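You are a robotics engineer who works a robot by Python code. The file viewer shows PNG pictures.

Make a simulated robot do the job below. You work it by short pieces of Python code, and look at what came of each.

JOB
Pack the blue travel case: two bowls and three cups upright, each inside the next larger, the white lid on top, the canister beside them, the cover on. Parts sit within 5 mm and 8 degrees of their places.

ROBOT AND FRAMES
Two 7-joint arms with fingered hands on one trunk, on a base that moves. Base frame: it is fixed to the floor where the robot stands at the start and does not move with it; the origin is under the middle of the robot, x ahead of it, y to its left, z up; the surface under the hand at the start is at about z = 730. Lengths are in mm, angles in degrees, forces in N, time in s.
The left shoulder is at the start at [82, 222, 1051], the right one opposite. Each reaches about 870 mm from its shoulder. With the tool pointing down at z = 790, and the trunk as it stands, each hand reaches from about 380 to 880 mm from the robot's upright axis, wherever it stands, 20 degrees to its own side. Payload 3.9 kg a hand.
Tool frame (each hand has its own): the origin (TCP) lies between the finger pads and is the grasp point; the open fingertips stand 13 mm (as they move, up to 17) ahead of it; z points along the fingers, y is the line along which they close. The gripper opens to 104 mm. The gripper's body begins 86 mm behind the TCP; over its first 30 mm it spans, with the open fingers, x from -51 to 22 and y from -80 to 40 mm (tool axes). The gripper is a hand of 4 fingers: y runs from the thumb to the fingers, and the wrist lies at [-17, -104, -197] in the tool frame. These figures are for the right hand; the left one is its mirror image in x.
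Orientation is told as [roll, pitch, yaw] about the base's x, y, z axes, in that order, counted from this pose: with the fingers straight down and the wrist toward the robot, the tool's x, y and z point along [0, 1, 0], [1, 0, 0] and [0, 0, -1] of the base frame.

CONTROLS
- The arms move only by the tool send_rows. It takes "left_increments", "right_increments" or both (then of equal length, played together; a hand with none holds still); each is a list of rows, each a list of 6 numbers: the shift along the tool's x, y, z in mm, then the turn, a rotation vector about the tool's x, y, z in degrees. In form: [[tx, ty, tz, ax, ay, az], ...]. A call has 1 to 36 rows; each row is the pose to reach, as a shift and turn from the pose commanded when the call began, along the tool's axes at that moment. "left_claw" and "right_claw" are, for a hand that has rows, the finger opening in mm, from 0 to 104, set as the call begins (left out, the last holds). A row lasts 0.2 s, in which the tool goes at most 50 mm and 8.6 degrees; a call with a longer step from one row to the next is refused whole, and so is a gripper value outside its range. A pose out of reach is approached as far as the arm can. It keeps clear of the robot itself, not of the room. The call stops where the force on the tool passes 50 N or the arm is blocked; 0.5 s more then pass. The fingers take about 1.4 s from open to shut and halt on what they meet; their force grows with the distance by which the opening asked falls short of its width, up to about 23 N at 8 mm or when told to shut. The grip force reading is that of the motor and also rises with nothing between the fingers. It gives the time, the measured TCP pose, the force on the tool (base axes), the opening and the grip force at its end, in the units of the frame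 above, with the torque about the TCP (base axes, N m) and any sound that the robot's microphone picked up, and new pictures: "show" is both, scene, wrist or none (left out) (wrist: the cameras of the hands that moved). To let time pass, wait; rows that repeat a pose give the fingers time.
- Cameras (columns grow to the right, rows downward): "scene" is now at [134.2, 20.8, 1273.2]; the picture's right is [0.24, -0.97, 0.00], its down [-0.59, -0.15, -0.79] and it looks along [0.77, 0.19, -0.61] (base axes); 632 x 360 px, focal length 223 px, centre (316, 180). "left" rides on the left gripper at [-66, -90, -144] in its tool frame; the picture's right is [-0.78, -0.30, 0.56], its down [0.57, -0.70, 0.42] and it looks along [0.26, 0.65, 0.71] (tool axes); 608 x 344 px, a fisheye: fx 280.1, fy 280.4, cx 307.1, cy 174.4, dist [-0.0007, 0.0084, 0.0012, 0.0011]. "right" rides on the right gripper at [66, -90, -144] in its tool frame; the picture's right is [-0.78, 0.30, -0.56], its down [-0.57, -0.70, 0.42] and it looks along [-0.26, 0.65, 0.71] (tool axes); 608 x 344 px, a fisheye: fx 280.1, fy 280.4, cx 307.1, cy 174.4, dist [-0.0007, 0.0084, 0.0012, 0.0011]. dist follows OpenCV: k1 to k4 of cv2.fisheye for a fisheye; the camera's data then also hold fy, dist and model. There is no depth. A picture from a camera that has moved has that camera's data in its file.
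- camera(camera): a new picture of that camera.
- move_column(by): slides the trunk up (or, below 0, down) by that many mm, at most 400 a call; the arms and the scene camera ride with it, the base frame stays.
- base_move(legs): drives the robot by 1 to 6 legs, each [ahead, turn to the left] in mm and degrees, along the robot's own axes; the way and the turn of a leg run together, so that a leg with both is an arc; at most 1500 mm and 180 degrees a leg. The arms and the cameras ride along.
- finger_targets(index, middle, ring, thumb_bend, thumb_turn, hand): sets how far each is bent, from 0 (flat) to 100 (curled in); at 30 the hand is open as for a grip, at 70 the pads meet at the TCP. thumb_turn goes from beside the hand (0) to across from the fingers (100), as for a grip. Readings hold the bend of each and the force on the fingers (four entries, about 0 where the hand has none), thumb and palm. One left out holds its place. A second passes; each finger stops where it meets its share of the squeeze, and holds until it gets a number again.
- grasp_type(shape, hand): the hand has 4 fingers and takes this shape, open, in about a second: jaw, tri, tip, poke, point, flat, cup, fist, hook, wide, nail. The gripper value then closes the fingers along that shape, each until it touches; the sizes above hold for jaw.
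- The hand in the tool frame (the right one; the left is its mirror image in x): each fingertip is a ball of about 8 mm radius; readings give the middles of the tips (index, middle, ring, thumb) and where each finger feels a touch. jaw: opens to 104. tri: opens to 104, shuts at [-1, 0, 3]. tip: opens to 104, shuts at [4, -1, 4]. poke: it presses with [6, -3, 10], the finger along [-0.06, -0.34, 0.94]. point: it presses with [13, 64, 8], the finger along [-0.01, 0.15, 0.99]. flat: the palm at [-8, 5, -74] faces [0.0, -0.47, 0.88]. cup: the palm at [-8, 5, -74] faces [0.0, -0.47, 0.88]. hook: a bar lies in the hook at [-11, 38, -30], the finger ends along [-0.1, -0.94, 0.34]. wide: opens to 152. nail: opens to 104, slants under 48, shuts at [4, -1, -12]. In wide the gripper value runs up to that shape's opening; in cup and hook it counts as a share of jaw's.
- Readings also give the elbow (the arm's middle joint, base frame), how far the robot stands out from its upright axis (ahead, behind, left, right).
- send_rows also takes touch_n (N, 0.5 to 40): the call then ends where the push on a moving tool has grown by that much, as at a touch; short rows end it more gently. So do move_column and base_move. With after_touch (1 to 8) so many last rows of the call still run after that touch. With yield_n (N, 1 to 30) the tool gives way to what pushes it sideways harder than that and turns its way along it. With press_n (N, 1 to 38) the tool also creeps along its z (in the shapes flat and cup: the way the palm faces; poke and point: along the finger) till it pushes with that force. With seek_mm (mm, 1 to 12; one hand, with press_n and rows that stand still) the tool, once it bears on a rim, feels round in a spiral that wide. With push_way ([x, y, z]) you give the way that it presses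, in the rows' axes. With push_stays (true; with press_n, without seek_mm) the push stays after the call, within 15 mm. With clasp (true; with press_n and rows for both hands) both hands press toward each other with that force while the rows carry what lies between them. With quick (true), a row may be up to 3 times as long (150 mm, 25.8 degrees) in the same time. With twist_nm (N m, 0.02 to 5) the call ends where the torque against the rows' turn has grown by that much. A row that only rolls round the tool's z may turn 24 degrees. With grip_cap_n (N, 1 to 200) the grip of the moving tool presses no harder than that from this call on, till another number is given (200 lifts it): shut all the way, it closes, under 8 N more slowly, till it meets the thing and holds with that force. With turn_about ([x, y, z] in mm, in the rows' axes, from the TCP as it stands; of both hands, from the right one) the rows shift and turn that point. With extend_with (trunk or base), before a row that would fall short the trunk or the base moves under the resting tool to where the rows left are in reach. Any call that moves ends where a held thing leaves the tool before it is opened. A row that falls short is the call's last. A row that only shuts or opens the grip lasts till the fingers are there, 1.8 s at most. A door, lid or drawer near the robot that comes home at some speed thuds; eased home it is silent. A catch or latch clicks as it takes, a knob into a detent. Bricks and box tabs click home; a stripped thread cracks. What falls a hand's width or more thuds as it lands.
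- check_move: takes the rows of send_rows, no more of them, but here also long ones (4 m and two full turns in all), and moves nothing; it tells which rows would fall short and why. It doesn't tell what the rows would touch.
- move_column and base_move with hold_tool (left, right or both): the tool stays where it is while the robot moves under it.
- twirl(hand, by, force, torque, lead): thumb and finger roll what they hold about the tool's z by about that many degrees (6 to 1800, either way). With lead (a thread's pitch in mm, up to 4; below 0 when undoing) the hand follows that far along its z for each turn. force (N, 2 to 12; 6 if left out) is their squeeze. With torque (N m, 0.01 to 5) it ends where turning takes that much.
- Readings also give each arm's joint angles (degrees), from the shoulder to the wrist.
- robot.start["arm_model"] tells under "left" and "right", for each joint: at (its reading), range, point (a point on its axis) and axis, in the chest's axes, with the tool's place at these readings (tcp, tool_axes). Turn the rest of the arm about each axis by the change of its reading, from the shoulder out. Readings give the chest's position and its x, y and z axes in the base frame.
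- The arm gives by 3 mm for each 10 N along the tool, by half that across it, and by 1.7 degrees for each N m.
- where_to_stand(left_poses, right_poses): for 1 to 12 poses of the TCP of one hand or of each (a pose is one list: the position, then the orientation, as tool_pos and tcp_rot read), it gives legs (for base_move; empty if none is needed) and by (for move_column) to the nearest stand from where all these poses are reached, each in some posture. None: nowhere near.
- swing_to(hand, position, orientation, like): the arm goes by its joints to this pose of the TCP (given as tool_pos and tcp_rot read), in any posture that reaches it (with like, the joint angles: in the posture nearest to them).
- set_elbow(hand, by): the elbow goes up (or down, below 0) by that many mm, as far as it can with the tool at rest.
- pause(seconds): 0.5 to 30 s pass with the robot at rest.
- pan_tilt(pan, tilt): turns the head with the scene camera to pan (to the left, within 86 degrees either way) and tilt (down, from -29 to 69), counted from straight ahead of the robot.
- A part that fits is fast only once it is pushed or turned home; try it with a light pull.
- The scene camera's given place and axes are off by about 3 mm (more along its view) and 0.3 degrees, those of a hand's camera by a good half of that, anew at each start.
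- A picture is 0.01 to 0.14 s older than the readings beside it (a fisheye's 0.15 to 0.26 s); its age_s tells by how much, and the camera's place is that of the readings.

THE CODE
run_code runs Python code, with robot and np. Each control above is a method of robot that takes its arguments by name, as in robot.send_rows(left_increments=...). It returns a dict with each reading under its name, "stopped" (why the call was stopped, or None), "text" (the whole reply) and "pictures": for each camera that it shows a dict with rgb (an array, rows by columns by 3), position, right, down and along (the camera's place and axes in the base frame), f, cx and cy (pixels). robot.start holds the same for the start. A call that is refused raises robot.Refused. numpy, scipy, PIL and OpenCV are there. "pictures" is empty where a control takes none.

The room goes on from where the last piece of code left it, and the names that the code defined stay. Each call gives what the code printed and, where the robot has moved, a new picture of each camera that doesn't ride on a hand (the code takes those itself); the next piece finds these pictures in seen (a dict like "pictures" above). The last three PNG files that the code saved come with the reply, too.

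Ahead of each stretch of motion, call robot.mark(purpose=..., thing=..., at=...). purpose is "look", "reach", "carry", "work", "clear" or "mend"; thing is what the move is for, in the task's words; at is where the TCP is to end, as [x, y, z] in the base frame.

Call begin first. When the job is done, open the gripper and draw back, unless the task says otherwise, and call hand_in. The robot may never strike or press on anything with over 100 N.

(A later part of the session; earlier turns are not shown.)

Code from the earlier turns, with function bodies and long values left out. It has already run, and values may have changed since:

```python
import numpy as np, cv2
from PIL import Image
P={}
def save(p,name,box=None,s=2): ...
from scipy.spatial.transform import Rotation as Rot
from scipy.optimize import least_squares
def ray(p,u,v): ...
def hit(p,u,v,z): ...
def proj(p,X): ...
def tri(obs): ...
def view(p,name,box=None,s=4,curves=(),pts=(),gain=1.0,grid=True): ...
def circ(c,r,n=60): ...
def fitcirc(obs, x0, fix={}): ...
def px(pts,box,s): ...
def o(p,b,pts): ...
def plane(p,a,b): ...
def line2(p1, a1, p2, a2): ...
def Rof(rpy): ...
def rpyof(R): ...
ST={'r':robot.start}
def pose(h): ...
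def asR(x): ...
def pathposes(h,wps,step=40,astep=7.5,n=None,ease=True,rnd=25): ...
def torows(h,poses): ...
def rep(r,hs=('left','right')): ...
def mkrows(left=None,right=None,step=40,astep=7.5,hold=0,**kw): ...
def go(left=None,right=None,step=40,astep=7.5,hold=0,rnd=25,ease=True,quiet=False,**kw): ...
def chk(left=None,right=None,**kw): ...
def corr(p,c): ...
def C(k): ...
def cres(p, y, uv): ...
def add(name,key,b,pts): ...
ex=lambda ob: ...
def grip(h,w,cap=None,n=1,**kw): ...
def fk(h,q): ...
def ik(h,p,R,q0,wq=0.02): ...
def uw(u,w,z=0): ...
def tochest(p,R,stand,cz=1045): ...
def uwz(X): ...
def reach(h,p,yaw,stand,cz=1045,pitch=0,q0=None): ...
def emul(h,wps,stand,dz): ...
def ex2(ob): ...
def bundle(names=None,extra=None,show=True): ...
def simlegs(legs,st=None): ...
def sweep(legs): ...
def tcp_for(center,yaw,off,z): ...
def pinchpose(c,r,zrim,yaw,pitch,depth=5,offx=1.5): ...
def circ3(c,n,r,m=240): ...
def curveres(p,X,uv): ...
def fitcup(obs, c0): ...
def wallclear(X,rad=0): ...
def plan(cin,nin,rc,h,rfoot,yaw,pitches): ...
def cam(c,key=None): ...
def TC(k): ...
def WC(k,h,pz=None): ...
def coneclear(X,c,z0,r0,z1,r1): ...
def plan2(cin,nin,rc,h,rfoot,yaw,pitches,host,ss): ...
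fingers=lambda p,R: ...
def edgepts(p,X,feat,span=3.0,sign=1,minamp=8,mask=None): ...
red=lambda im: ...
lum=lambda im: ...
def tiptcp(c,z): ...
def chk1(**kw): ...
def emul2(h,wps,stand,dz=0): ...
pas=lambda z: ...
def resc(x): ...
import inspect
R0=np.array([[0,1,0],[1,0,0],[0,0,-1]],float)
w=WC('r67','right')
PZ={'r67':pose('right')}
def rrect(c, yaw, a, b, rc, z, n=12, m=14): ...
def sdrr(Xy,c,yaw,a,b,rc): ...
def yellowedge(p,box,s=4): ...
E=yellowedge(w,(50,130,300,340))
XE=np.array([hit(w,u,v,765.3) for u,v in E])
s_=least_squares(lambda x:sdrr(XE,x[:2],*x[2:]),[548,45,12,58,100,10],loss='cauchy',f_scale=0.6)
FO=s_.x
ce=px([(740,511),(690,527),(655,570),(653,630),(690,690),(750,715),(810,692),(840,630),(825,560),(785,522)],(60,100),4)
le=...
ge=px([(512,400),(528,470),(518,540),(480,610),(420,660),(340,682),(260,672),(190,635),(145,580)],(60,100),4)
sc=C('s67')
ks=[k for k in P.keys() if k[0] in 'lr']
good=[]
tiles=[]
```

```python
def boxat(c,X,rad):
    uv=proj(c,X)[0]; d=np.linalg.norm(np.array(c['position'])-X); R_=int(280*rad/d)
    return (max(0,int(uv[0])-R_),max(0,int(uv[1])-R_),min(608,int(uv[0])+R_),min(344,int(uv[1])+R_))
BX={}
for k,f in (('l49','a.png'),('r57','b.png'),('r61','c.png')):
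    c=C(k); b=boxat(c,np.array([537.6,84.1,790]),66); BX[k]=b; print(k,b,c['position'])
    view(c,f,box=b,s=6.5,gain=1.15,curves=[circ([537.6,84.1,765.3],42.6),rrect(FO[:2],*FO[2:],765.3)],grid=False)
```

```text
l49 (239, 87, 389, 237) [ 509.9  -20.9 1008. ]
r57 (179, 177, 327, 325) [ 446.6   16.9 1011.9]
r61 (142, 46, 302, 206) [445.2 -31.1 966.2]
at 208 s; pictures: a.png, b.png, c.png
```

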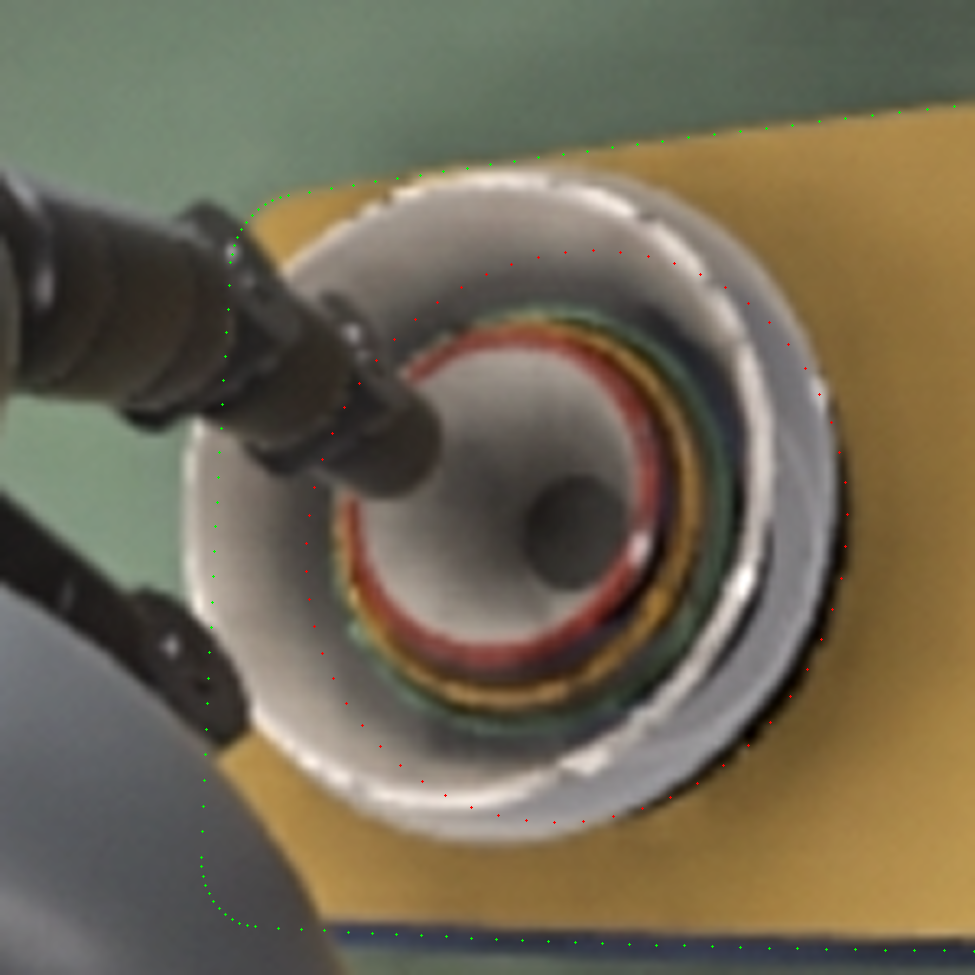

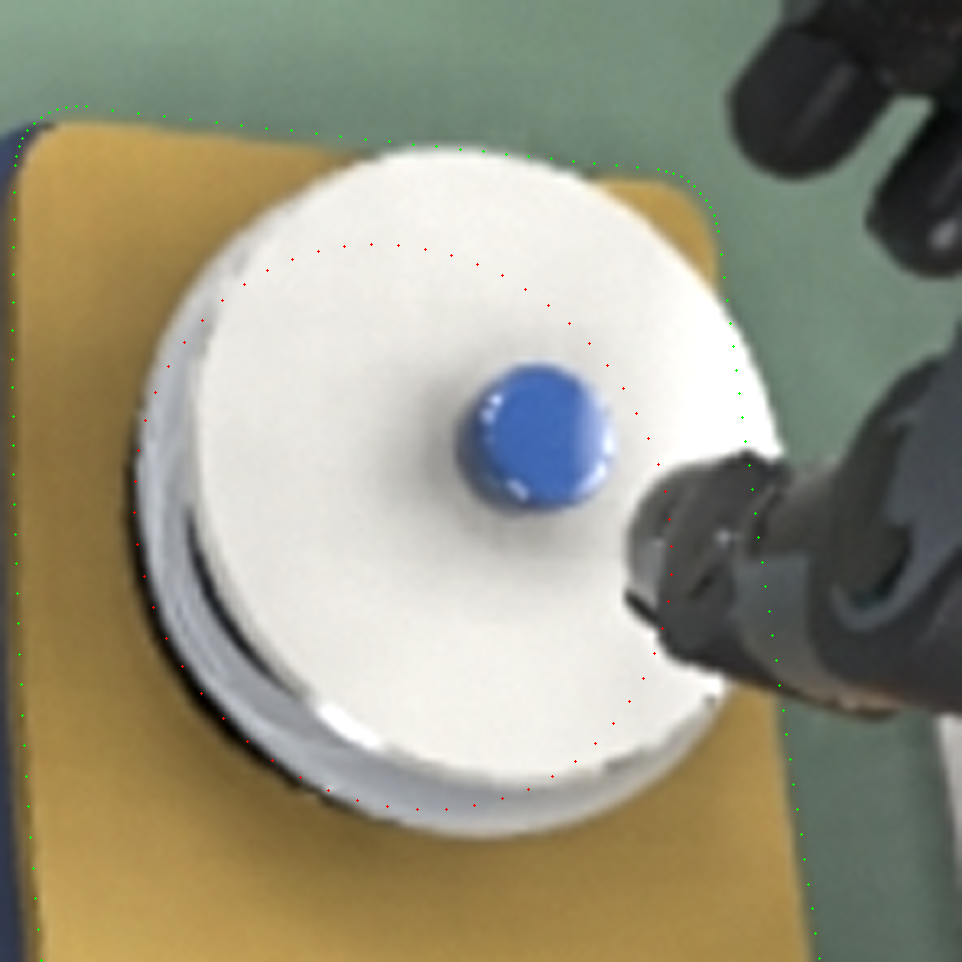

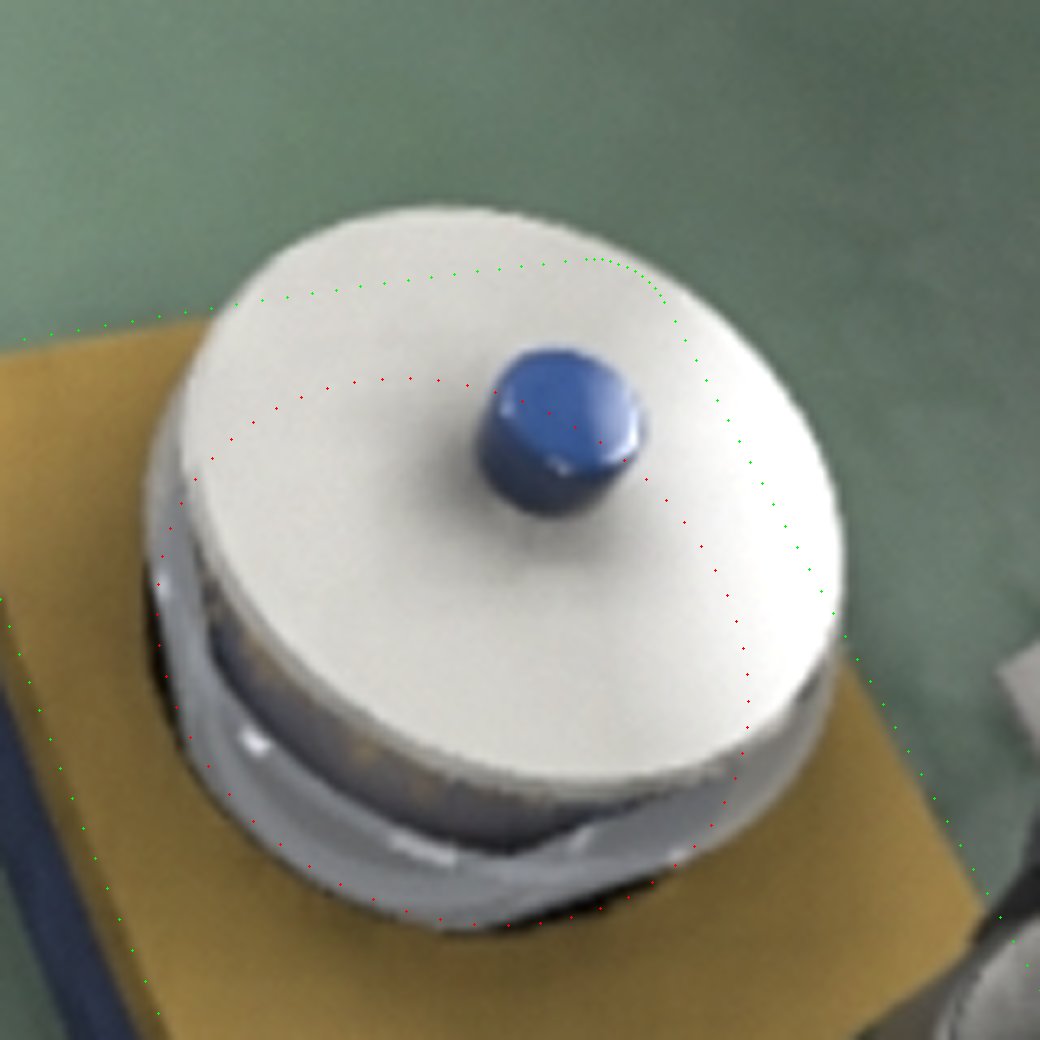

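```python
OB={}
def add(k,box,s,**d):
    OB.setdefault(k,{})
    for n,v in d.items(): OB[k][n]=px(v,box,s)
add('l49',(239,87),6.5,
 white=[(500,170),(400,190),(300,262),(195,425),(183,520),(195,610),(255,735),(330,790),(420,812),(500,806),(590,772),(690,700),(755,590),(775,480),(760,360),(700,262),(610,192)],
 glass=[(560,166),(640,190),(720,240),(400,825),(500,843),(600,828)],
 well=[(838,420),(850,500),(842,600),(805,690),(750,755),(690,795),(630,820)],
 green=[(540,306),(620,325),(690,385),(735,480),(725,590),(680,665),(610,715),(520,735),(430,712),(360,645)],
 yellow=[(530,318),(610,340),(675,405),(703,500),(685,600),(625,672),(530,708),(430,690),(360,615),(338,520)],
 red=[(510,324),(590,345),(645,410),(662,490),(640,575),(580,640),(490,668),(400,640),(350,565),(342,500),(420,360)],
 foam=[(300,193),(620,146),(800,122),(960,103),(350,920),(600,932),(950,938)])
add('r57',(179,177),6.5,
 lid=[(450,146),(360,163),(270,220),(215,310),(196,420),(212,530),(265,640),(345,722),(440,768),(540,780),(640,755),(715,695),(780,450),(745,330),(680,245),(590,180)],
 knob=[(546,432)],glass=[(175,320),(145,410),(420,828),(490,838),(580,822),(660,780)],
 well=[(132,450),(125,510),(140,600),(180,680),(240,748),(310,795)],
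 foam=[(100,123),(220,135),(340,151),(620,178),(718,260),(778,720),(808,940),(20,250),(22,500),(30,750),(42,940)])
add('r61',(142,46),6.5,
 lid=[(440,205),(330,228),(240,298),(190,390),(190,480),(235,585),(330,690),(450,755),(580,780),(700,762),(795,705),(840,620),(843,530),(800,410),(720,318),(620,252),(530,217)],
 knob=[(568,410)],well=[(146,570),(145,640),(170,720),(460,937),(540,930),(610,908),(660,880)],
 foam=[(20,353),(110,336),(200,320),(850,660),(915,780),(980,900),(5,600),(70,775),(120,905),(170,1030)])
add('r61',(200,150),6,well2=[(333,403),(290,418),(250,455),(225,500),(218,555),(228,620),(262,680),(310,725),(360,750),(410,756)])
add('r67',(60,100),4,
 lid=[(310,243),(220,263),(140,330),(108,430),(130,540),(200,615),(310,648),(420,610),(495,520),(507,420),(460,320),(390,262)],
 knob=[(314,414)],glass=[(512,400),(528,470),(518,540),(480,610),(420,660),(340,682),(260,672),(190,635),(145,580)],
 foam=[(250,203),(300,228),(480,312),(600,363),(700,408),(800,452),(850,474),(874,520),(868,560),(848,660),(826,770),(812,860),(60,655),(150,703),(260,752),(380,797),(500,836),(620,870),(740,895),(190,222),(150,300),(100,390),(60,470),(20,565)],
 well2=[(650,548),(612,590),(602,640),(620,695),(660,730),(700,739),(750,725)])
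CI={'well':[537.6,84.1,765.3,42.6],'well2':[557.9,-11.4,765.3,24.4],'glass':[537.6,84.1,790.3,46.1],'white':[537.6,84.1,797,42.5],'lid':[537.6,84.1,799,43.3],
    'green':[537.6,84.1,781,29.6],'yellow':[537.6,84.1,786,26.5],'red':[537.6,84.1,789,23.1]}
SIG={'well':[9,9,.01,1],'well2':[9,9,.01,1],'glass':[9,9,1.5,.6],'white':[9,9,1.5,.6],'lid':[9,9,2,.6],'green':[9,9,2,.5],'yellow':[9,9,2,.5],'red':[9,9,2,.5]}
kk=list(OB); cn=list(CI)
def camoff(c,d):
    c=dict(c); c['position']=np.array(c['position'])+d[:3]; M=Rot.from_rotvec(np.radians(d[3:])).as_matrix()
    for a in ('right','down','along'): c[a]=M@np.array(c[a])
    return c
CB={k:C(k) for k in kk}
def unpack(x):
    return {k:camoff(CB[k],x[6*i:6*i+6]) for i,k in enumerate(kk)},{n:x[6*len(kk)+4*i:6*len(kk)+4*i+4] for i,n in enumerate(cn)},x[-9:-3],x[-3:]
def resB(x):
    cs,ci,fo,kn=unpack(x); out=[]
    for i,k in enumerate(kk):
        out+=list(x[6*i:6*i+3]/1.5)+list(x[6*i+3:6*i+6]/0.25)
        for n,uv in OB[k].items():
            if n=='foam':
                X=np.array([hit(cs[k],u,v,765.3) for u,v in uv]); out+=list(sdrr(X,fo[:2],*fo[2:])/0.5)
            elif n=='knob':
                out+=list((hit(cs[k],*uv[0],kn[2])[:2]-kn[:2])/0.5)
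            else:
                X=np.array([hit(cs[k],u,v,ci[n][2]) for u,v in uv]); out+=list((np.linalg.norm(X[:,:2]-ci[n][:2],axis=1)-ci[n][3])/0.5)
    for n in cn: out+=list((ci[n]-CI[n])/np.array(SIG[n]))
    out+=[(fo[5]-10)/1,(kn[2]-811)/3]
    return np.array(out)
x0=np.r_[np.zeros(6*len(kk)),np.concatenate([CI[n] for n in cn]),FO,[537,86,811]]
sB=least_squares(resB,x0); cs,ci,fo,kn=unpack(sB.x)
print('rms',np.sqrt(np.mean(sB.fun**2)),'foam',fo,'knob',kn)
y_=np.radians(fo[2]); Mc=np.array([[np.cos(y_),-np.sin(y_)],[np.sin(y_),np.cos(y_)]])
for n in cn: print(n,ci[n],'case frame',(ci[n][:2]-fo[:2])@Mc,'from well',(ci[n][:2]-ci['well'][:2])@Mc)
print('knob',(kn[:2]-ci['well'][:2])@Mc)
print(sB.x[:6*len(kk)].reshape(-1,6))
```

```text
rms 0.784957649436039 foam [545.4  44.4  12.   58.8  97.9  10. ] knob [536.8  87.1 810.5]
well [536.5  83.2 765.3  42.9] case frame [-0.7 39.8] from well [0. 0.]
well2 [557.9 -12.3 765.3  25. ] case frame [  0.4 -58. ] from well [  1.1 -97.8]
glass [536.8  83.8 789.4  46.3] case frame [-0.3 40.3] from well [0.3 0.5]
white [536.7  85.8 797.7  42.9] case frame [-0.  42.3] from well [0.7 2.5]
lid [537.   87.4 798.4  43. ] case frame [ 0.6 43.8] from well [1.3 4. ]
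green [535.3  82.2 781.8  30. ] case frame [-2.1 39.1] from well [-1.4 -0.7]
yellow [535.4  81.9 786.6  26.8] case frame [-2.  38.8] from well [-1.4 -1. ]
red [537.1  83.8 789.6  23.5] case frame [-0.  40.2] from well [0.6 0.4]
knob [1.  3.7]
[[-0.6 -0.4  0.4  0.   0.1 -0.1]
 [-0.5  0.8  0.1 -0.1 -0.1  0.1]
 [ 0.  -1.   0.4  0.1 -0.1  0.1]
 [ 1.4  0.6 -3.9  0.2  0.   0. ]]
at 208 s; pictures: none, as the robot has not moved
```

```python
def toolpose(k):
    c=C(k); t=TC(k)
    A=np.c_[c['right'],c['down'],c['along']]; B=np.c_[t['right'],t['down'],t['along']]
    R_=A@np.linalg.inv(B); p_=np.array(c['position'])-R_@t['position']
    return p_,Rot.from_matrix(R_@R0.T).as_euler('xyz',degrees=True)
for k in ('r50','r51','r52','r53','r54','r55','r56','r57','r67'): print(k,*toolpose(k))
view(C('r56'),'a.png',box=(200,130,400,310),s=5,gain=1.3)
view(C('r52'),'b.png',box=(200,130,400,310),s=5,gain=1.3)
view(C('r53'),'c.png',box=(200,130,400,310),s=5,gain=1.3)
```

```text
r50 [  835.1 -1051.3   792.3] [ -0.   -0.3 -54.9]
r51 [  830.6 -1041.6   761.9] [ -0.    0.1 -55. ]
r52 [  828.7 -1043.2   751.1] [ -0.    0.1 -55.1]
r53 [  828.3 -1042.8   782.3] [ -0.1   0.3 -55. ]
r54 [534.4  84.9 846.7] [-0.  -0.3 72.5]
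r55 [535.8  85.8 826.3] [ 0.1 -0.3 71.8]
r56 [535.2  87.3 812.1] [ 0.1 -0.3 71.8]
r57 [537.8  84.8 868.1] [ 0.1 -0.3 71.7]
r67 [561.3 -17.3 883.7] [ 0.3  0.3 -0.1]
at 208 s; pictures: a.png, b.png, c.png
```

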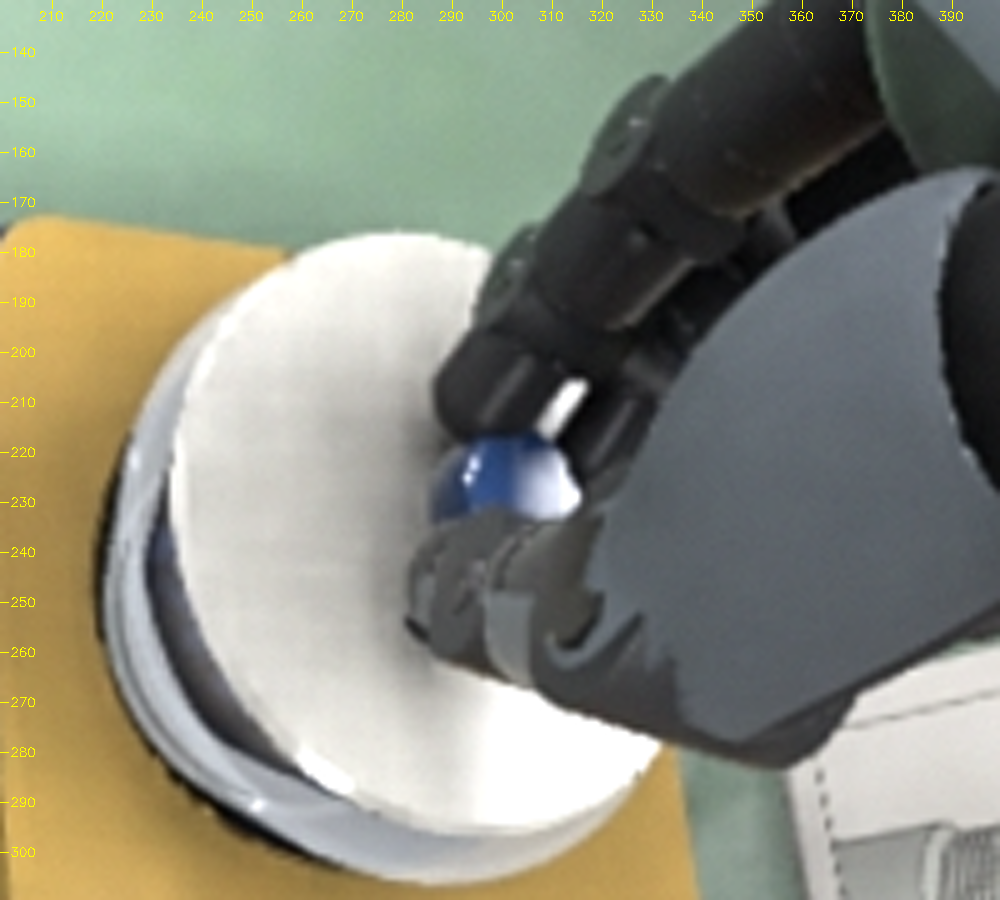

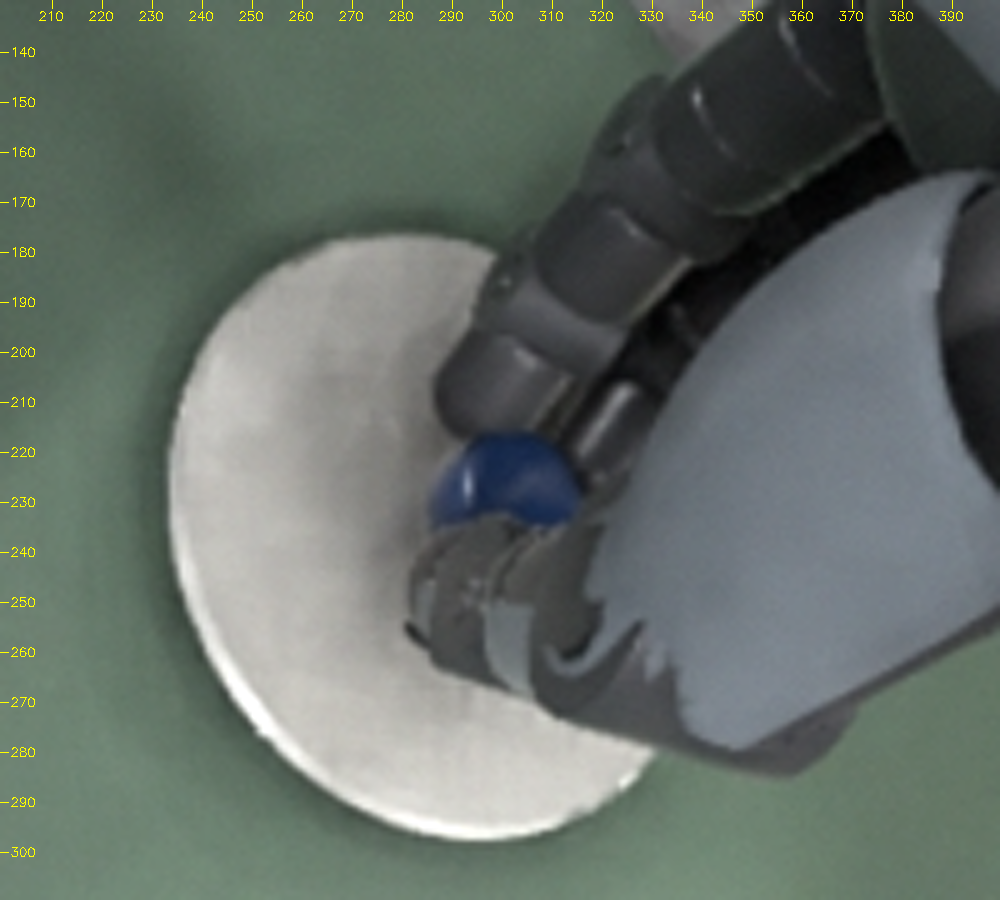

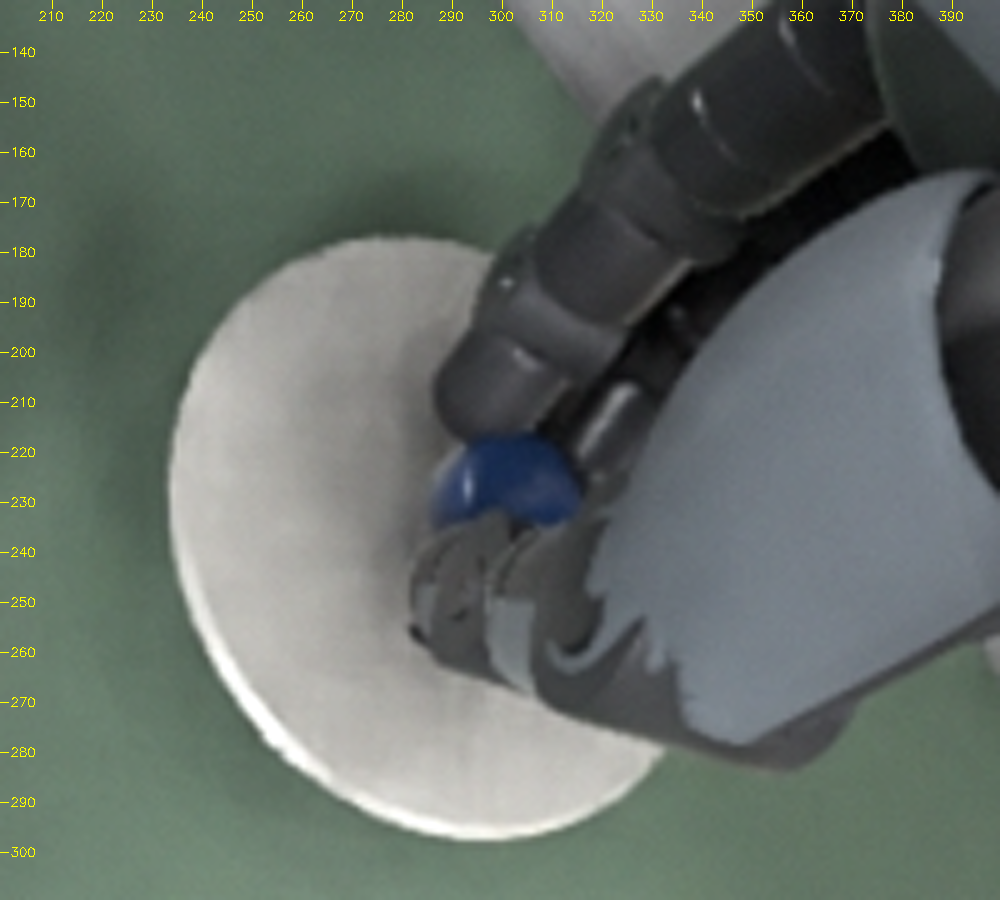

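```python
t=TC('r56')
ke=px([(510,433),(470,448),(555,448),(578,480),(578,510),(462,490)],(200,130),5)
for z in (0.5,1.5,2.5):
    X=np.array([hit(t,u,v,z) for u,v in ke]); s_=least_squares(lambda c:np.linalg.norm(X[:,:2]-c,axis=1)-9,[0,0]); print(z,s_.x,np.abs(s_.fun).max())
lp=px([(400,232),(300,250),(220,320),(175,420),(180,560),(240,700),(360,800),(490,830),(600,800)],(200,130),5)
for z in (12.5,13.5,14.5):
    X=np.array([hit(t,u,v,z) for u,v in lp]); s_=least_squares(lambda c:np.linalg.norm(X[:,:2]-c[:2],axis=1)-c[2],[0,0,43]); print('lid',z,s_.x,np.abs(s_.fun).max())
for yw in (0,13,25,35):
    print(yw,chk1(right=[([540,80,850],[0,0,yw]),([537,87,813],[0,0,yw])],step=30))
```

```text
0.5 [-2.  -0.8] 0.6687743833840898
1.5 [-2.5 -0.1] 0.7062333886929402
2.5 [-2.9  0.6] 0.7444158942495829
lid 12.5 [-1.  -1.3 43.1] 0.27066175982847085
lid 13.5 [-1.4 -0.7 43.4] 0.2723894474105535
lid 14.5 [-1.9 -0.1 43.6] 0.2741171017998383
0 right hand would fall short: row 3, 4, 5 ... (row 3: the arm would meet the robot's body; short by 26.0 mm and 0.0 degrees; no clear posture reaches the la
13 right hand would fall short: row 3, 4, 5 ... (row 3: the arm would meet the robot's body; short by 10.0 mm and 1.0 degrees; no clear posture reaches the la
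25 right hand would fall short: row 4, 5, 6 ... (row 4: the arm would meet the robot's body; short by 8.0 mm and 2.0 degrees; the last pose is in reach with t
35 right hand would fall short: row 7 (row  ... (row 7: the arm would meet the robot's body; short by 14.0 mm and 0.0 degrees; another posture of the arm reac
at 208 s; pictures: scene
```

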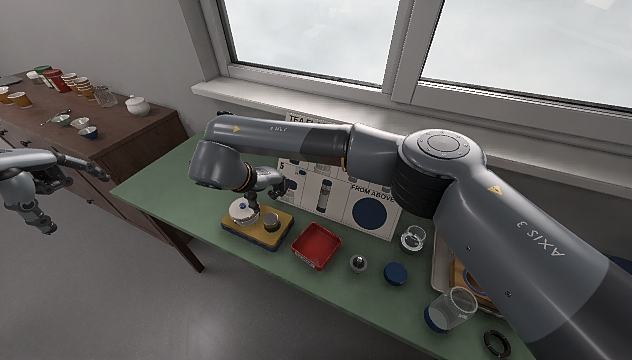

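```python
for yw in (45,55,65,72):
    print(yw,chk1(right=[([540,80,850],[0,0,yw]),([537,87,813],[0,0,yw])],step=30))
for yw in (12,):
    for z in (900,860,830):
        print(yw,z,robot.check_move(**mkrows(right=[([545.5,44.5,930],[0,0,yw]),([545.5,44.5,z],[0,0,yw])],step=30))['text'].split('\n')[0])
print(ST['r']['chest position'],ST['r']['trunk travel left (down, up)'],ST['r']['left_tool_pos'],ST['r']['robot x, y, heading'])
```

```text
45 every row is in reach
55 every row is in reach
65 every row is in reach
72 every row is in reach
12 900 every row is in reach
12 860 every row is in reach
12 830 every row is in reach
[220.6, -429.0, 1135.8] [-584.0, 356.0] [269.4, 137.5, 1040.4] [220.1, -432.2, 29.7]
at 208 s; pictures: scene
```

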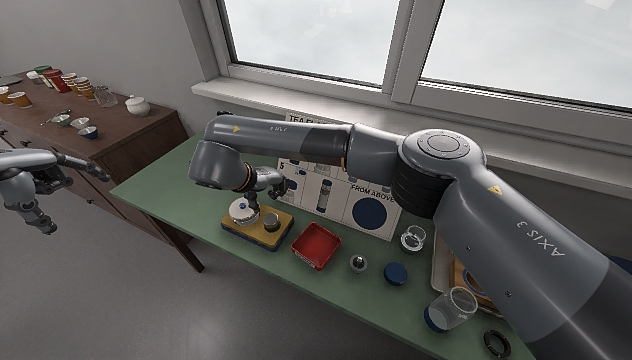

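```python
Rk=Rof([0,0,50]); tgt=np.array([537,87.3,816])-Rk@np.array([-1.5,-0.7,0])
robot.mark(purpose='mend',thing='white lid',at=[float(v) for v in tgt])
wp=[(tgt+[4,-12,40],[0,0,46]),(tgt+[0,0,18],[0,0,50]),(tgt,[0,0,50])]
print(chk1(right=wp,step=25))
r=go(right=wp,step=25,right_claw=40)
cam('right','r68'); print(pose('right')[0])
view(C('r68'),'a.png',box=(200,130,400,310),s=5,gain=1.1)
```

```text
every row is in reach
t 209.8 stopped: None
  right [536.0, 86.9, 814.6] [-0.3, 0.0, 50.0] F [-0.2, 0.1, -0.2] w 38.5 ff [0.0, 0.0, 0.0, 0.0, 0.0, 0.0] 
    tips [[9.4, 28.3, 4.2], [-10.9, 27.0, 4.5], [-30.2, -6.3, -54.5], [-0.5, -28.9, 2.9]] J [88.2, -8.7, -80.8, 43.3, -124.4, 57.6, -119.6] elb [550.6, -324.2, 1107.4]
   ["right joints allow a turn about the tool's z of: [10.0, -30.0]"]
[536.   86.9 814.6]
at 210 s; pictures: scene, a.png
```

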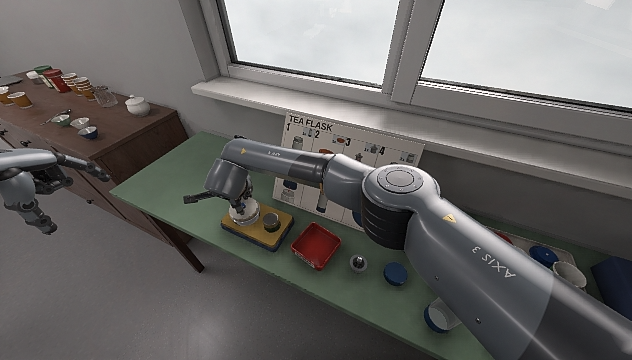

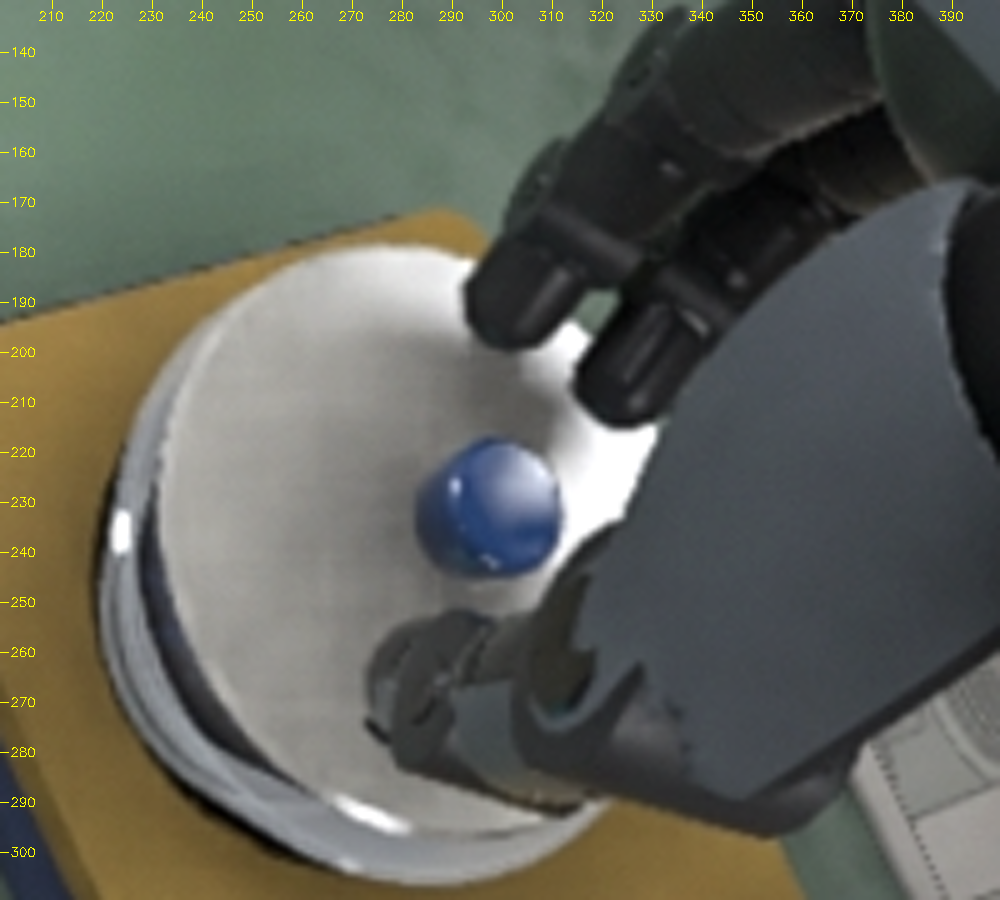

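```python
add('r68',(200,130),5,
 lid=[(390,243),(310,258),(235,310),(185,390),(160,480),(165,570),(205,670),(270,755),(350,810),(440,835),(530,828),(470,259),(640,400)],
 knob=[(503,502)],glass=[(190,345),(150,400),(330,862),(420,885),(500,875),(570,840)],
 well=[(112,480),(96,560),(105,660),(145,745),(205,810),(280,855)],
 foam=[(20,320),(150,285),(300,245),(400,216),(20,700),(60,800),(100,890),(760,850),(800,895)][:7])
t=TC('r68')
for z in (14.5,15.5,16.5,17.5):
    X=np.array([hit(t,u,v,z) for u,v in OB['r68']['lid']]); s_=least_squares(lambda c:np.linalg.norm(X[:,:2]-c[:2],axis=1)-c[2],[0,0,43]); print('lid',z,s_.x,np.abs(s_.fun).max())
def runBA():
    global kk,CB,cn
    kk=list(OB); cn=list(CI); CB={k:C(k) for k in kk}
    x0=np.r_[np.zeros(6*len(kk)),np.concatenate([CI[n] for n in cn]),FO,[537,86,811]]
    sB=least_squares(resB,x0); cs,ci,fo,kn=unpack(sB.x)
    print('rms',np.sqrt(np.mean(sB.fun**2)),'foam',fo,'knob',kn)
    for n in cn: print(n,ci[n],'from well (base)',(ci[n][:2]-ci['well'][:2]))
    print(sB.x[:6*len(kk)].reshape(-1,6))
    return cs,ci,fo,kn
cs,ci,fo,kn=runBA()
```

```text
lid 14.5 [-0.8 -2.7 42.7] 0.5812000997551863
lid 15.5 [-1.2 -2.1 43. ] 0.5848631445343244
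lid 16.5 [-1.6 -1.6 43.2] 0.5885261202786367
lid 17.5 [-2.  -1.  43.5] 0.5921890746297223
rms 0.8264814700017203 foam [545.3  44.3  12.   58.6  97.8  10. ] knob [536.6  86.9 810.2]
well [536.4  82.9 765.3  42.8] from well (base) [0. 0.]
well2 [557.7 -12.4 765.3  25. ] from well (base) [ 21.2 -95.3]
glass [536.7  83.7 788.7  46.4] from well (base) [0.2 0.7]
white [536.5  85.5 797.6  42.9] from well (base) [0.1 2.6]
lid [536.5  86.9 798.4  43. ] from well (base) [0.1 4. ]
green [535.2  81.9 781.7  29.9] from well (base) [-1.3 -1. ]
yellow [535.3  81.7 786.6  26.8] from well (base) [-1.2 -1.3]
red [536.9  83.5 789.6  23.4] from well (base) [0.5 0.5]
[[-0.6 -0.4 -0.1  0.   0.1 -0.1]
 [-0.8  0.4 -0.5 -0.1 -0.1  0.1]
 [-0.1 -1.4 -0.3  0.2 -0.1  0.1]
 [ 1.1  0.2 -4.5  0.2 -0.   0.1]
 [ 0.6  1.3  2.6 -0.2  0.2 -0.1]]
at 210 s; pictures: none, as the robot has not moved
```

```python
pp,RR=pose('right')
d=RR.T@np.array([0,0,-2.0])+np.array([0,-0.8,0])
r=robot.send_rows(right_increments=[[float(d[0]),float(d[1]),float(d[2]),0,0,0]]*5,right_claw=6,grip_cap_n=5); ST['r']=r; rep(r,['right'])
if r['right_width']>19: grip('right',6,cap=5)
pp,RR=pose('right')
r=go(right=[(pp+[0,-2.8,0],None)],step=1.5,hold=1)
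cam('right','r69'); print(pose('right')[0])
view(C('r69'),'a.png',box=(200,130,400,310),s=5,gain=1.1)
```

```text
t 211.2 stopped: None
  right [535.3, 88.0, 812.3] [-0.3, 0.0, 49.8] F [-0.2, -0.6, 0.4] w 12.6 ff [2.6, 1.4, 0.0, 0.1, 4.0, 0.1] 
    tips [[7.9, 12.7, 3.4], [-11.1, 13.6, 4.3], [-30.1, -6.9, -59.3], [0.2, -14.9, 2.3]] J [88.1, -8.7, -81.0, 43.4, -124.6, 57.6, -119.3] elb [551.6, -322.5, 1107.5]
   ['left_mean force: [0.15, -0.04, 0.12]', 'right_mean force: [-0.1, -0.26, 0.0]', 'right_touch: [[4.2, 9.0, 4.1], [-7.4, 8.0, 3.9], -, [0.3, -7.5, 2.3]]', "right joints allow a turn about the tool's z of: [10.0, -30.0]"]
t 212.1 stopped: None
  right [533.9, 85.9, 813.1] [-0.3, 0.0, 49.8] F [-1.0, 0.4, 0.0] w 12.5 ff [2.9, 1.4, 0.1, 0.1, 3.9, 0.0] 
    tips [[7.9, 12.7, 3.4], [-11.1, 13.6, 4.3], [-29.7, -5.4, -61.4], [0.2, -14.9, 2.3]] J [88.0, -8.0, -81.3, 44.7, -124.7, 57.8, -118.6] elb [553.6, -322.8, 1106.2]
   ['right_touch: [[5.6, 7.9, 4.2], [-7.3, 8.0, 4.2], -, [-0.1, -7.8, 3.6]]', "right joints allow a turn about the tool's z of: [10.0, -30.0]"]
[533.9  85.9 813.1]
at 212 s; pictures: scene, a.png
```

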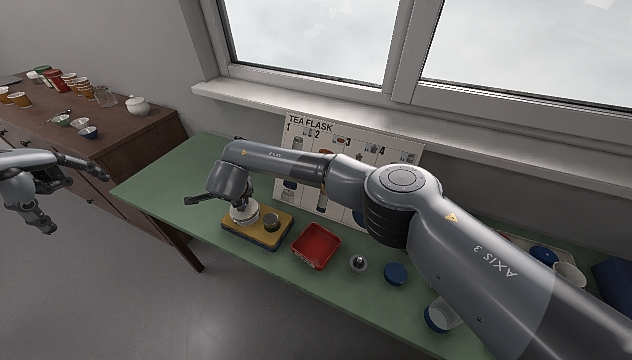

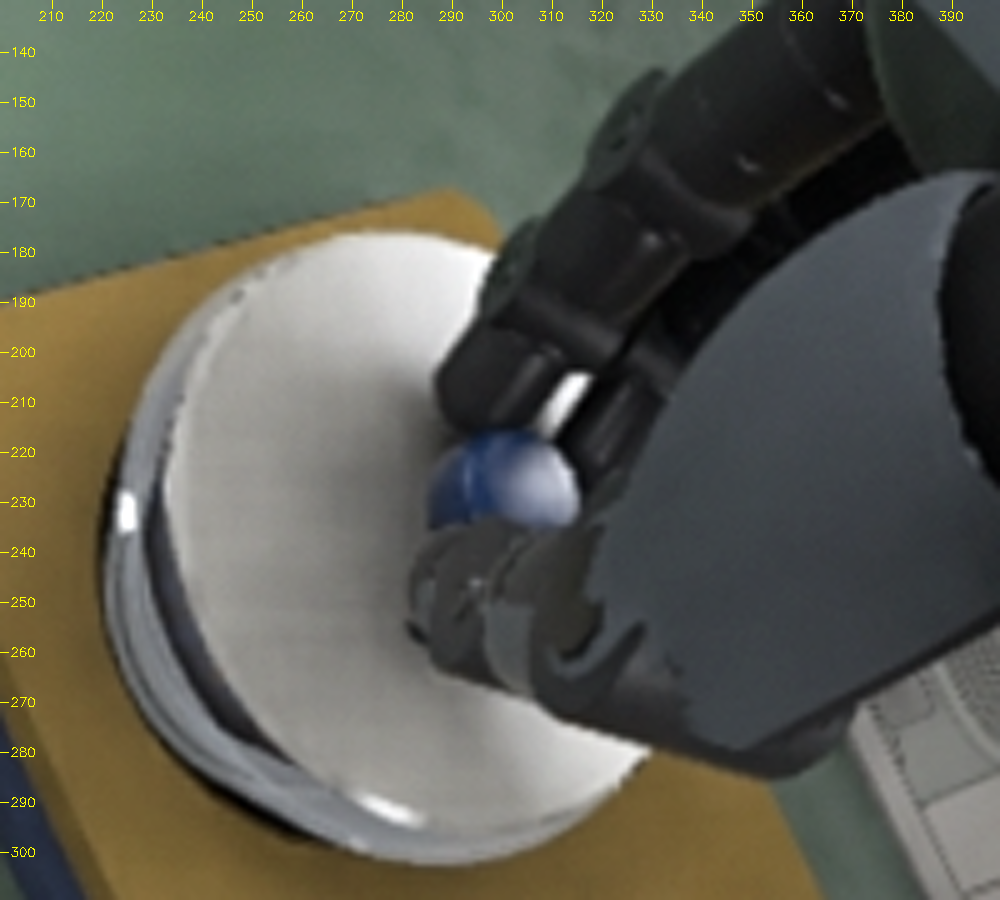

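```python
def measure(k,name='lid',z=798.4,r=43.0,d0=None):
    # register the camera on foam/well/glass, then fit the lid
    c0=C(k)
    def res(x):
        c=camoff(c0,x[:6]); out=list(x[:3]/2.0)+list(x[3:6]/0.25)
        for n,uv in OB[k].items():
            if n=='foam': out+=list(sdrr(np.array([hit(c,u,v,765.3) for u,v in uv]),fo[:2],*fo[2:])/0.5)
            elif n in('well','well2'): out+=list((np.linalg.norm(np.array([hit(c,u,v,765.3) for u,v in uv])[:,:2]-ci[n][:2],axis=1)-ci[n][3])/0.5)
            elif n=='glass': out+=list((np.linalg.norm(np.array([hit(c,u,v,ci[n][2]) for u,v in uv])[:,:2]-x[9:11],axis=1)-ci[n][3])/0.5)
            elif n==name: out+=list((np.linalg.norm(np.array([hit(c,u,v,x[8]) for u,v in uv])[:,:2]-x[6:8],axis=1)-r)/0.5)
        out+=[(x[8]-z)/0.7]+list((x[9:11]-ci['glass'][:2])/1.0)
        return np.array(out)
    s=least_squares(res,np.r_[np.zeros(6),536.5,85,z,ci['glass'][:2]])
    print(k,'cam off',s.x[:6],'lid from well',s.x[6:8]-ci['well'][:2],'z',s.x[8],'glass',s.x[9:11]-ci['well'][:2],'rms',np.sqrt(np.mean(s.fun**2)))
    return camoff(c0,s.x[:6])
add('r69',(200,130),5,
 lid=[(400,230),(320,245),(245,295),(192,375),(167,470),(175,570),(215,670),(280,750),(360,805),(450,829),(530,825),(600,793),(645,755),(480,250)],
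 glass=[(195,325),(155,380),(330,843),(420,866),(500,857),(570,822)],
 well=[(115,460),(100,545),(108,645),(148,728),(210,792),(285,838)],
 foam=[(20,297),(150,262),(300,222),(410,193),(20,665),(65,775),(112,885),(750,778),(815,880)])
measure('r68'); c=measure('r69')
view(c,'a.png',box=(200,130,400,310),s=5,gain=1.1,curves=[circ(ci['well'][:3],ci['well'][3]),rrect(fo[:2],*fo[2:],765.3),circ([*ci['well'][:2],798.4],43)])
```

```text
r68 cam off [-0.1  0.4  1.6 -0.1  0.1 -0.1] lid from well [-1.   3.2] z 798.4544387832636 glass [-0.2  0.5] rms 0.5676435452079382
r69 cam off [-1.8  0.4  0.7 -0.4 -0.3  0.1] lid from well [-1.4  0.7] z 799.4358986356352 glass [-0.2 -0.2] rms 1.2463674872730233
at 212 s; pictures: a.png
```

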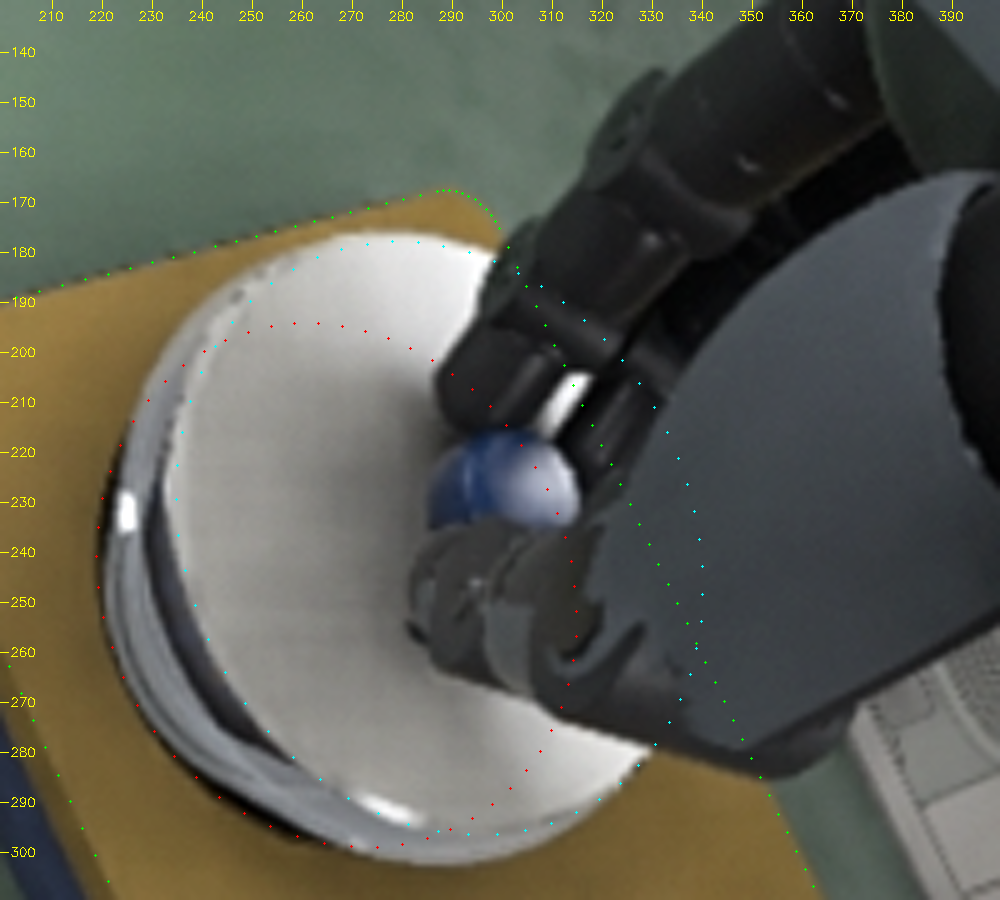

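```python
pp,RR=pose('right')
robot.mark(purpose='clear',thing='white lid',at=[548,62,885])
grip('right',36)
r=go(right=[(pp+[0,0,28],None),([548,62,885],[0,0,47])],step=25)
cam('right','r70'); print(pose('right')[0])
c=C('r70'); b=boxat(c,np.array([537.6,84.1,790]),72); print(b)
view(c,'a.png',box=b,s=6.5,gain=1.1,grid=False)
```

```text
t 213.7 stopped: None
  right [534.0, 85.8, 813.1] [-0.3, 0.0, 49.8] F [-0.1, -0.6, 0.3] w 35.9 ff [0.0, 0.0, 0.1, 0.0, 0.1, 0.0] 
    tips [[9.3, 24.5, 4.1], [-10.6, 26.6, 4.0], [-29.8, -6.9, -54.0], [0.3, -27.3, 1.9]] J [88.0, -8.0, -81.3, 44.7, -124.7, 57.8, -118.7] elb [553.6, -322.8, 1106.2]
   ['left_mean force: [0.16, -0.15, -0.08]', 'right_mean force: [-0.04, 0.08, -0.04]', "right joints allow a turn about the tool's z of: [10.0, -30.0]"]
   grip 0.0 bend [56.0, 56.0, 95.0, 55.0, 100.0]
t 215.1 stopped: None
  right [548.6, 61.5, 885.1] [0.4, 0.0, 47.3] F [-0.4, -0.5, 0.9] w 36.3 ff [0.1, 0.1, 0.1, 0.0, 0.0, 0.1] 
    tips [[9.3, 24.5, 4.1], [-10.6, 26.6, 4.0], [-29.8, -6.9, -54.0], [0.3, -27.3, 1.9]] J [92.7, 3.0, -77.4, 59.7, -122.0, 66.2, -114.8] elb [592.3, -351.1, 1143.0]
   ["right joints allow a turn about the tool's z of: [30.0, -40.0]"]
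[548.6  61.5 885.1]
(151, 156, 303, 308)
at 215 s; pictures: scene, a.png
```

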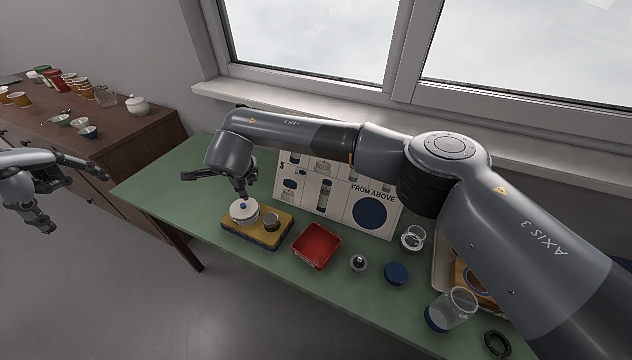

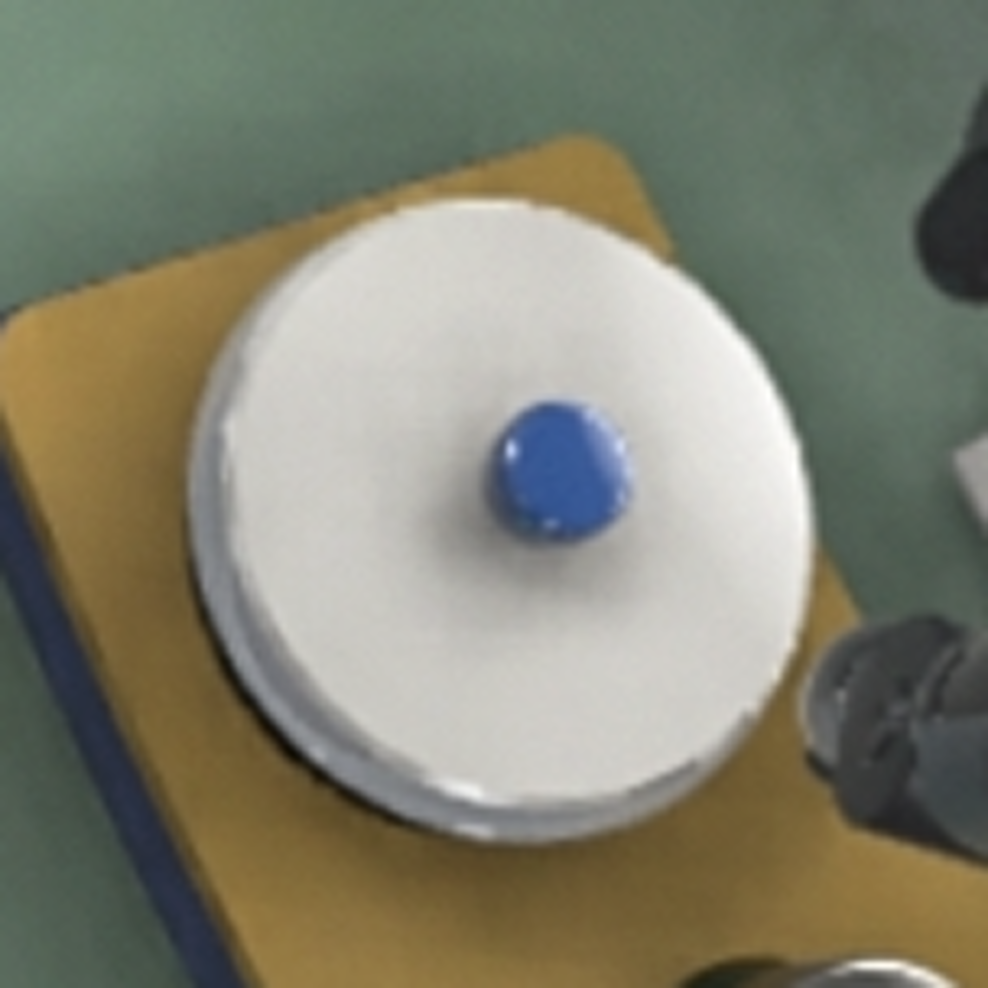

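```python
add('r70',(151,156),6.5,
 lid=[(490,197),(400,208),(310,268),(250,360),(228,460),(242,570),(300,680),(390,760),(480,797),(570,802),(670,775),(750,710),(800,620),(813,520),(785,410),(710,300),(610,228)],
 glass=[(215,390),(190,470),(450,835),(530,845),(620,828),(690,790)],
 well=[(186,540),(196,620),(235,700),(290,768),(360,812)],
 foam=[(60,295),(200,250),(330,208),(520,148),(660,215),(840,580),(30,470),(130,710),(250,970)])
c=measure('r70')
for ym,y2,y3 in ((30,-10,-50),):
    wp=[(uw(620,-300,930),[0,0,ym]),(uw(680,-620,950),[0,0,y2]),(uw(690,-860,950),[0,0,y3]),([933,-873,905],[0,0,-77])]
    print([np.round(w_[0]) for w_ in wp])
    print(len(mkrows(right=wp,step=45)['right_increments']),chk1(right=wp,step=45))
print(uwz([933,-873,823]))
```

```text
r70 cam off [-1.2  2.1 -1.9 -0.1  0.1  0.2] lid from well [0.3 1.4] z 798.5858467480864 glass [0.4 0.1] rms 0.7101111800269702
[array([ 673., -148.,  930.]), array([ 805., -446.,  950.]), array([ 871., -677.,  950.]), array([ 933, -873,  905])]
24 every row is in reach
[  705.3 -1065.5   823. ]
at 215 s; pictures: scene
```

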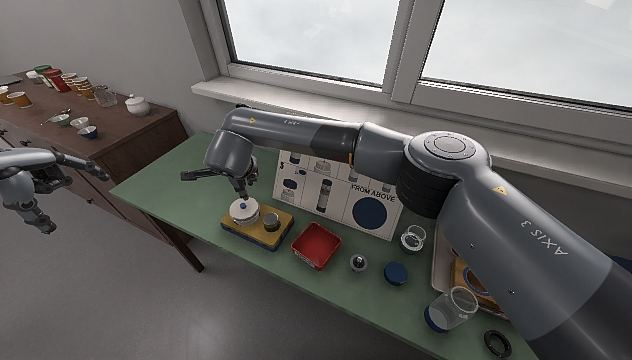

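```python
robot.mark(purpose='reach',thing='cover',at=[933,-873,905])
r=robot.grasp_type(shape='jaw',hand='right'); ST['r']=r
print(chk1(right=wp,step=45))
r=go(right=wp,step=45,right_claw=56)
cam('right','r71'); PZ['r71']=pose('right')
view(C('r71'),'a.png',s=2.2,gain=1.3)
```

```text
every row is in reach
t 221.6 stopped: None
  right [933.5, -873.8, 908.5] [0.1, 0.0, -77.2] F [-0.4, -1.1, -0.1] w 56.5 ff [0.0, 0.0, 0.1, 0.1, 0.0, 0.0] 
    tips [[10.6, 35.0, 3.2], [-10.6, 35.7, 4.6], [-32.9, 36.0, 1.7], [0.4, -35.7, 2.5]] J [67.0, 106.5, -91.8, 67.9, -102.7, 70.8, -89.8] elb [572.5, -803.9, 1221.7]
   ["right joints allow a turn about the tool's z of: [60.0, -60.0]"]
at 222 s; pictures: scene, a.png
```

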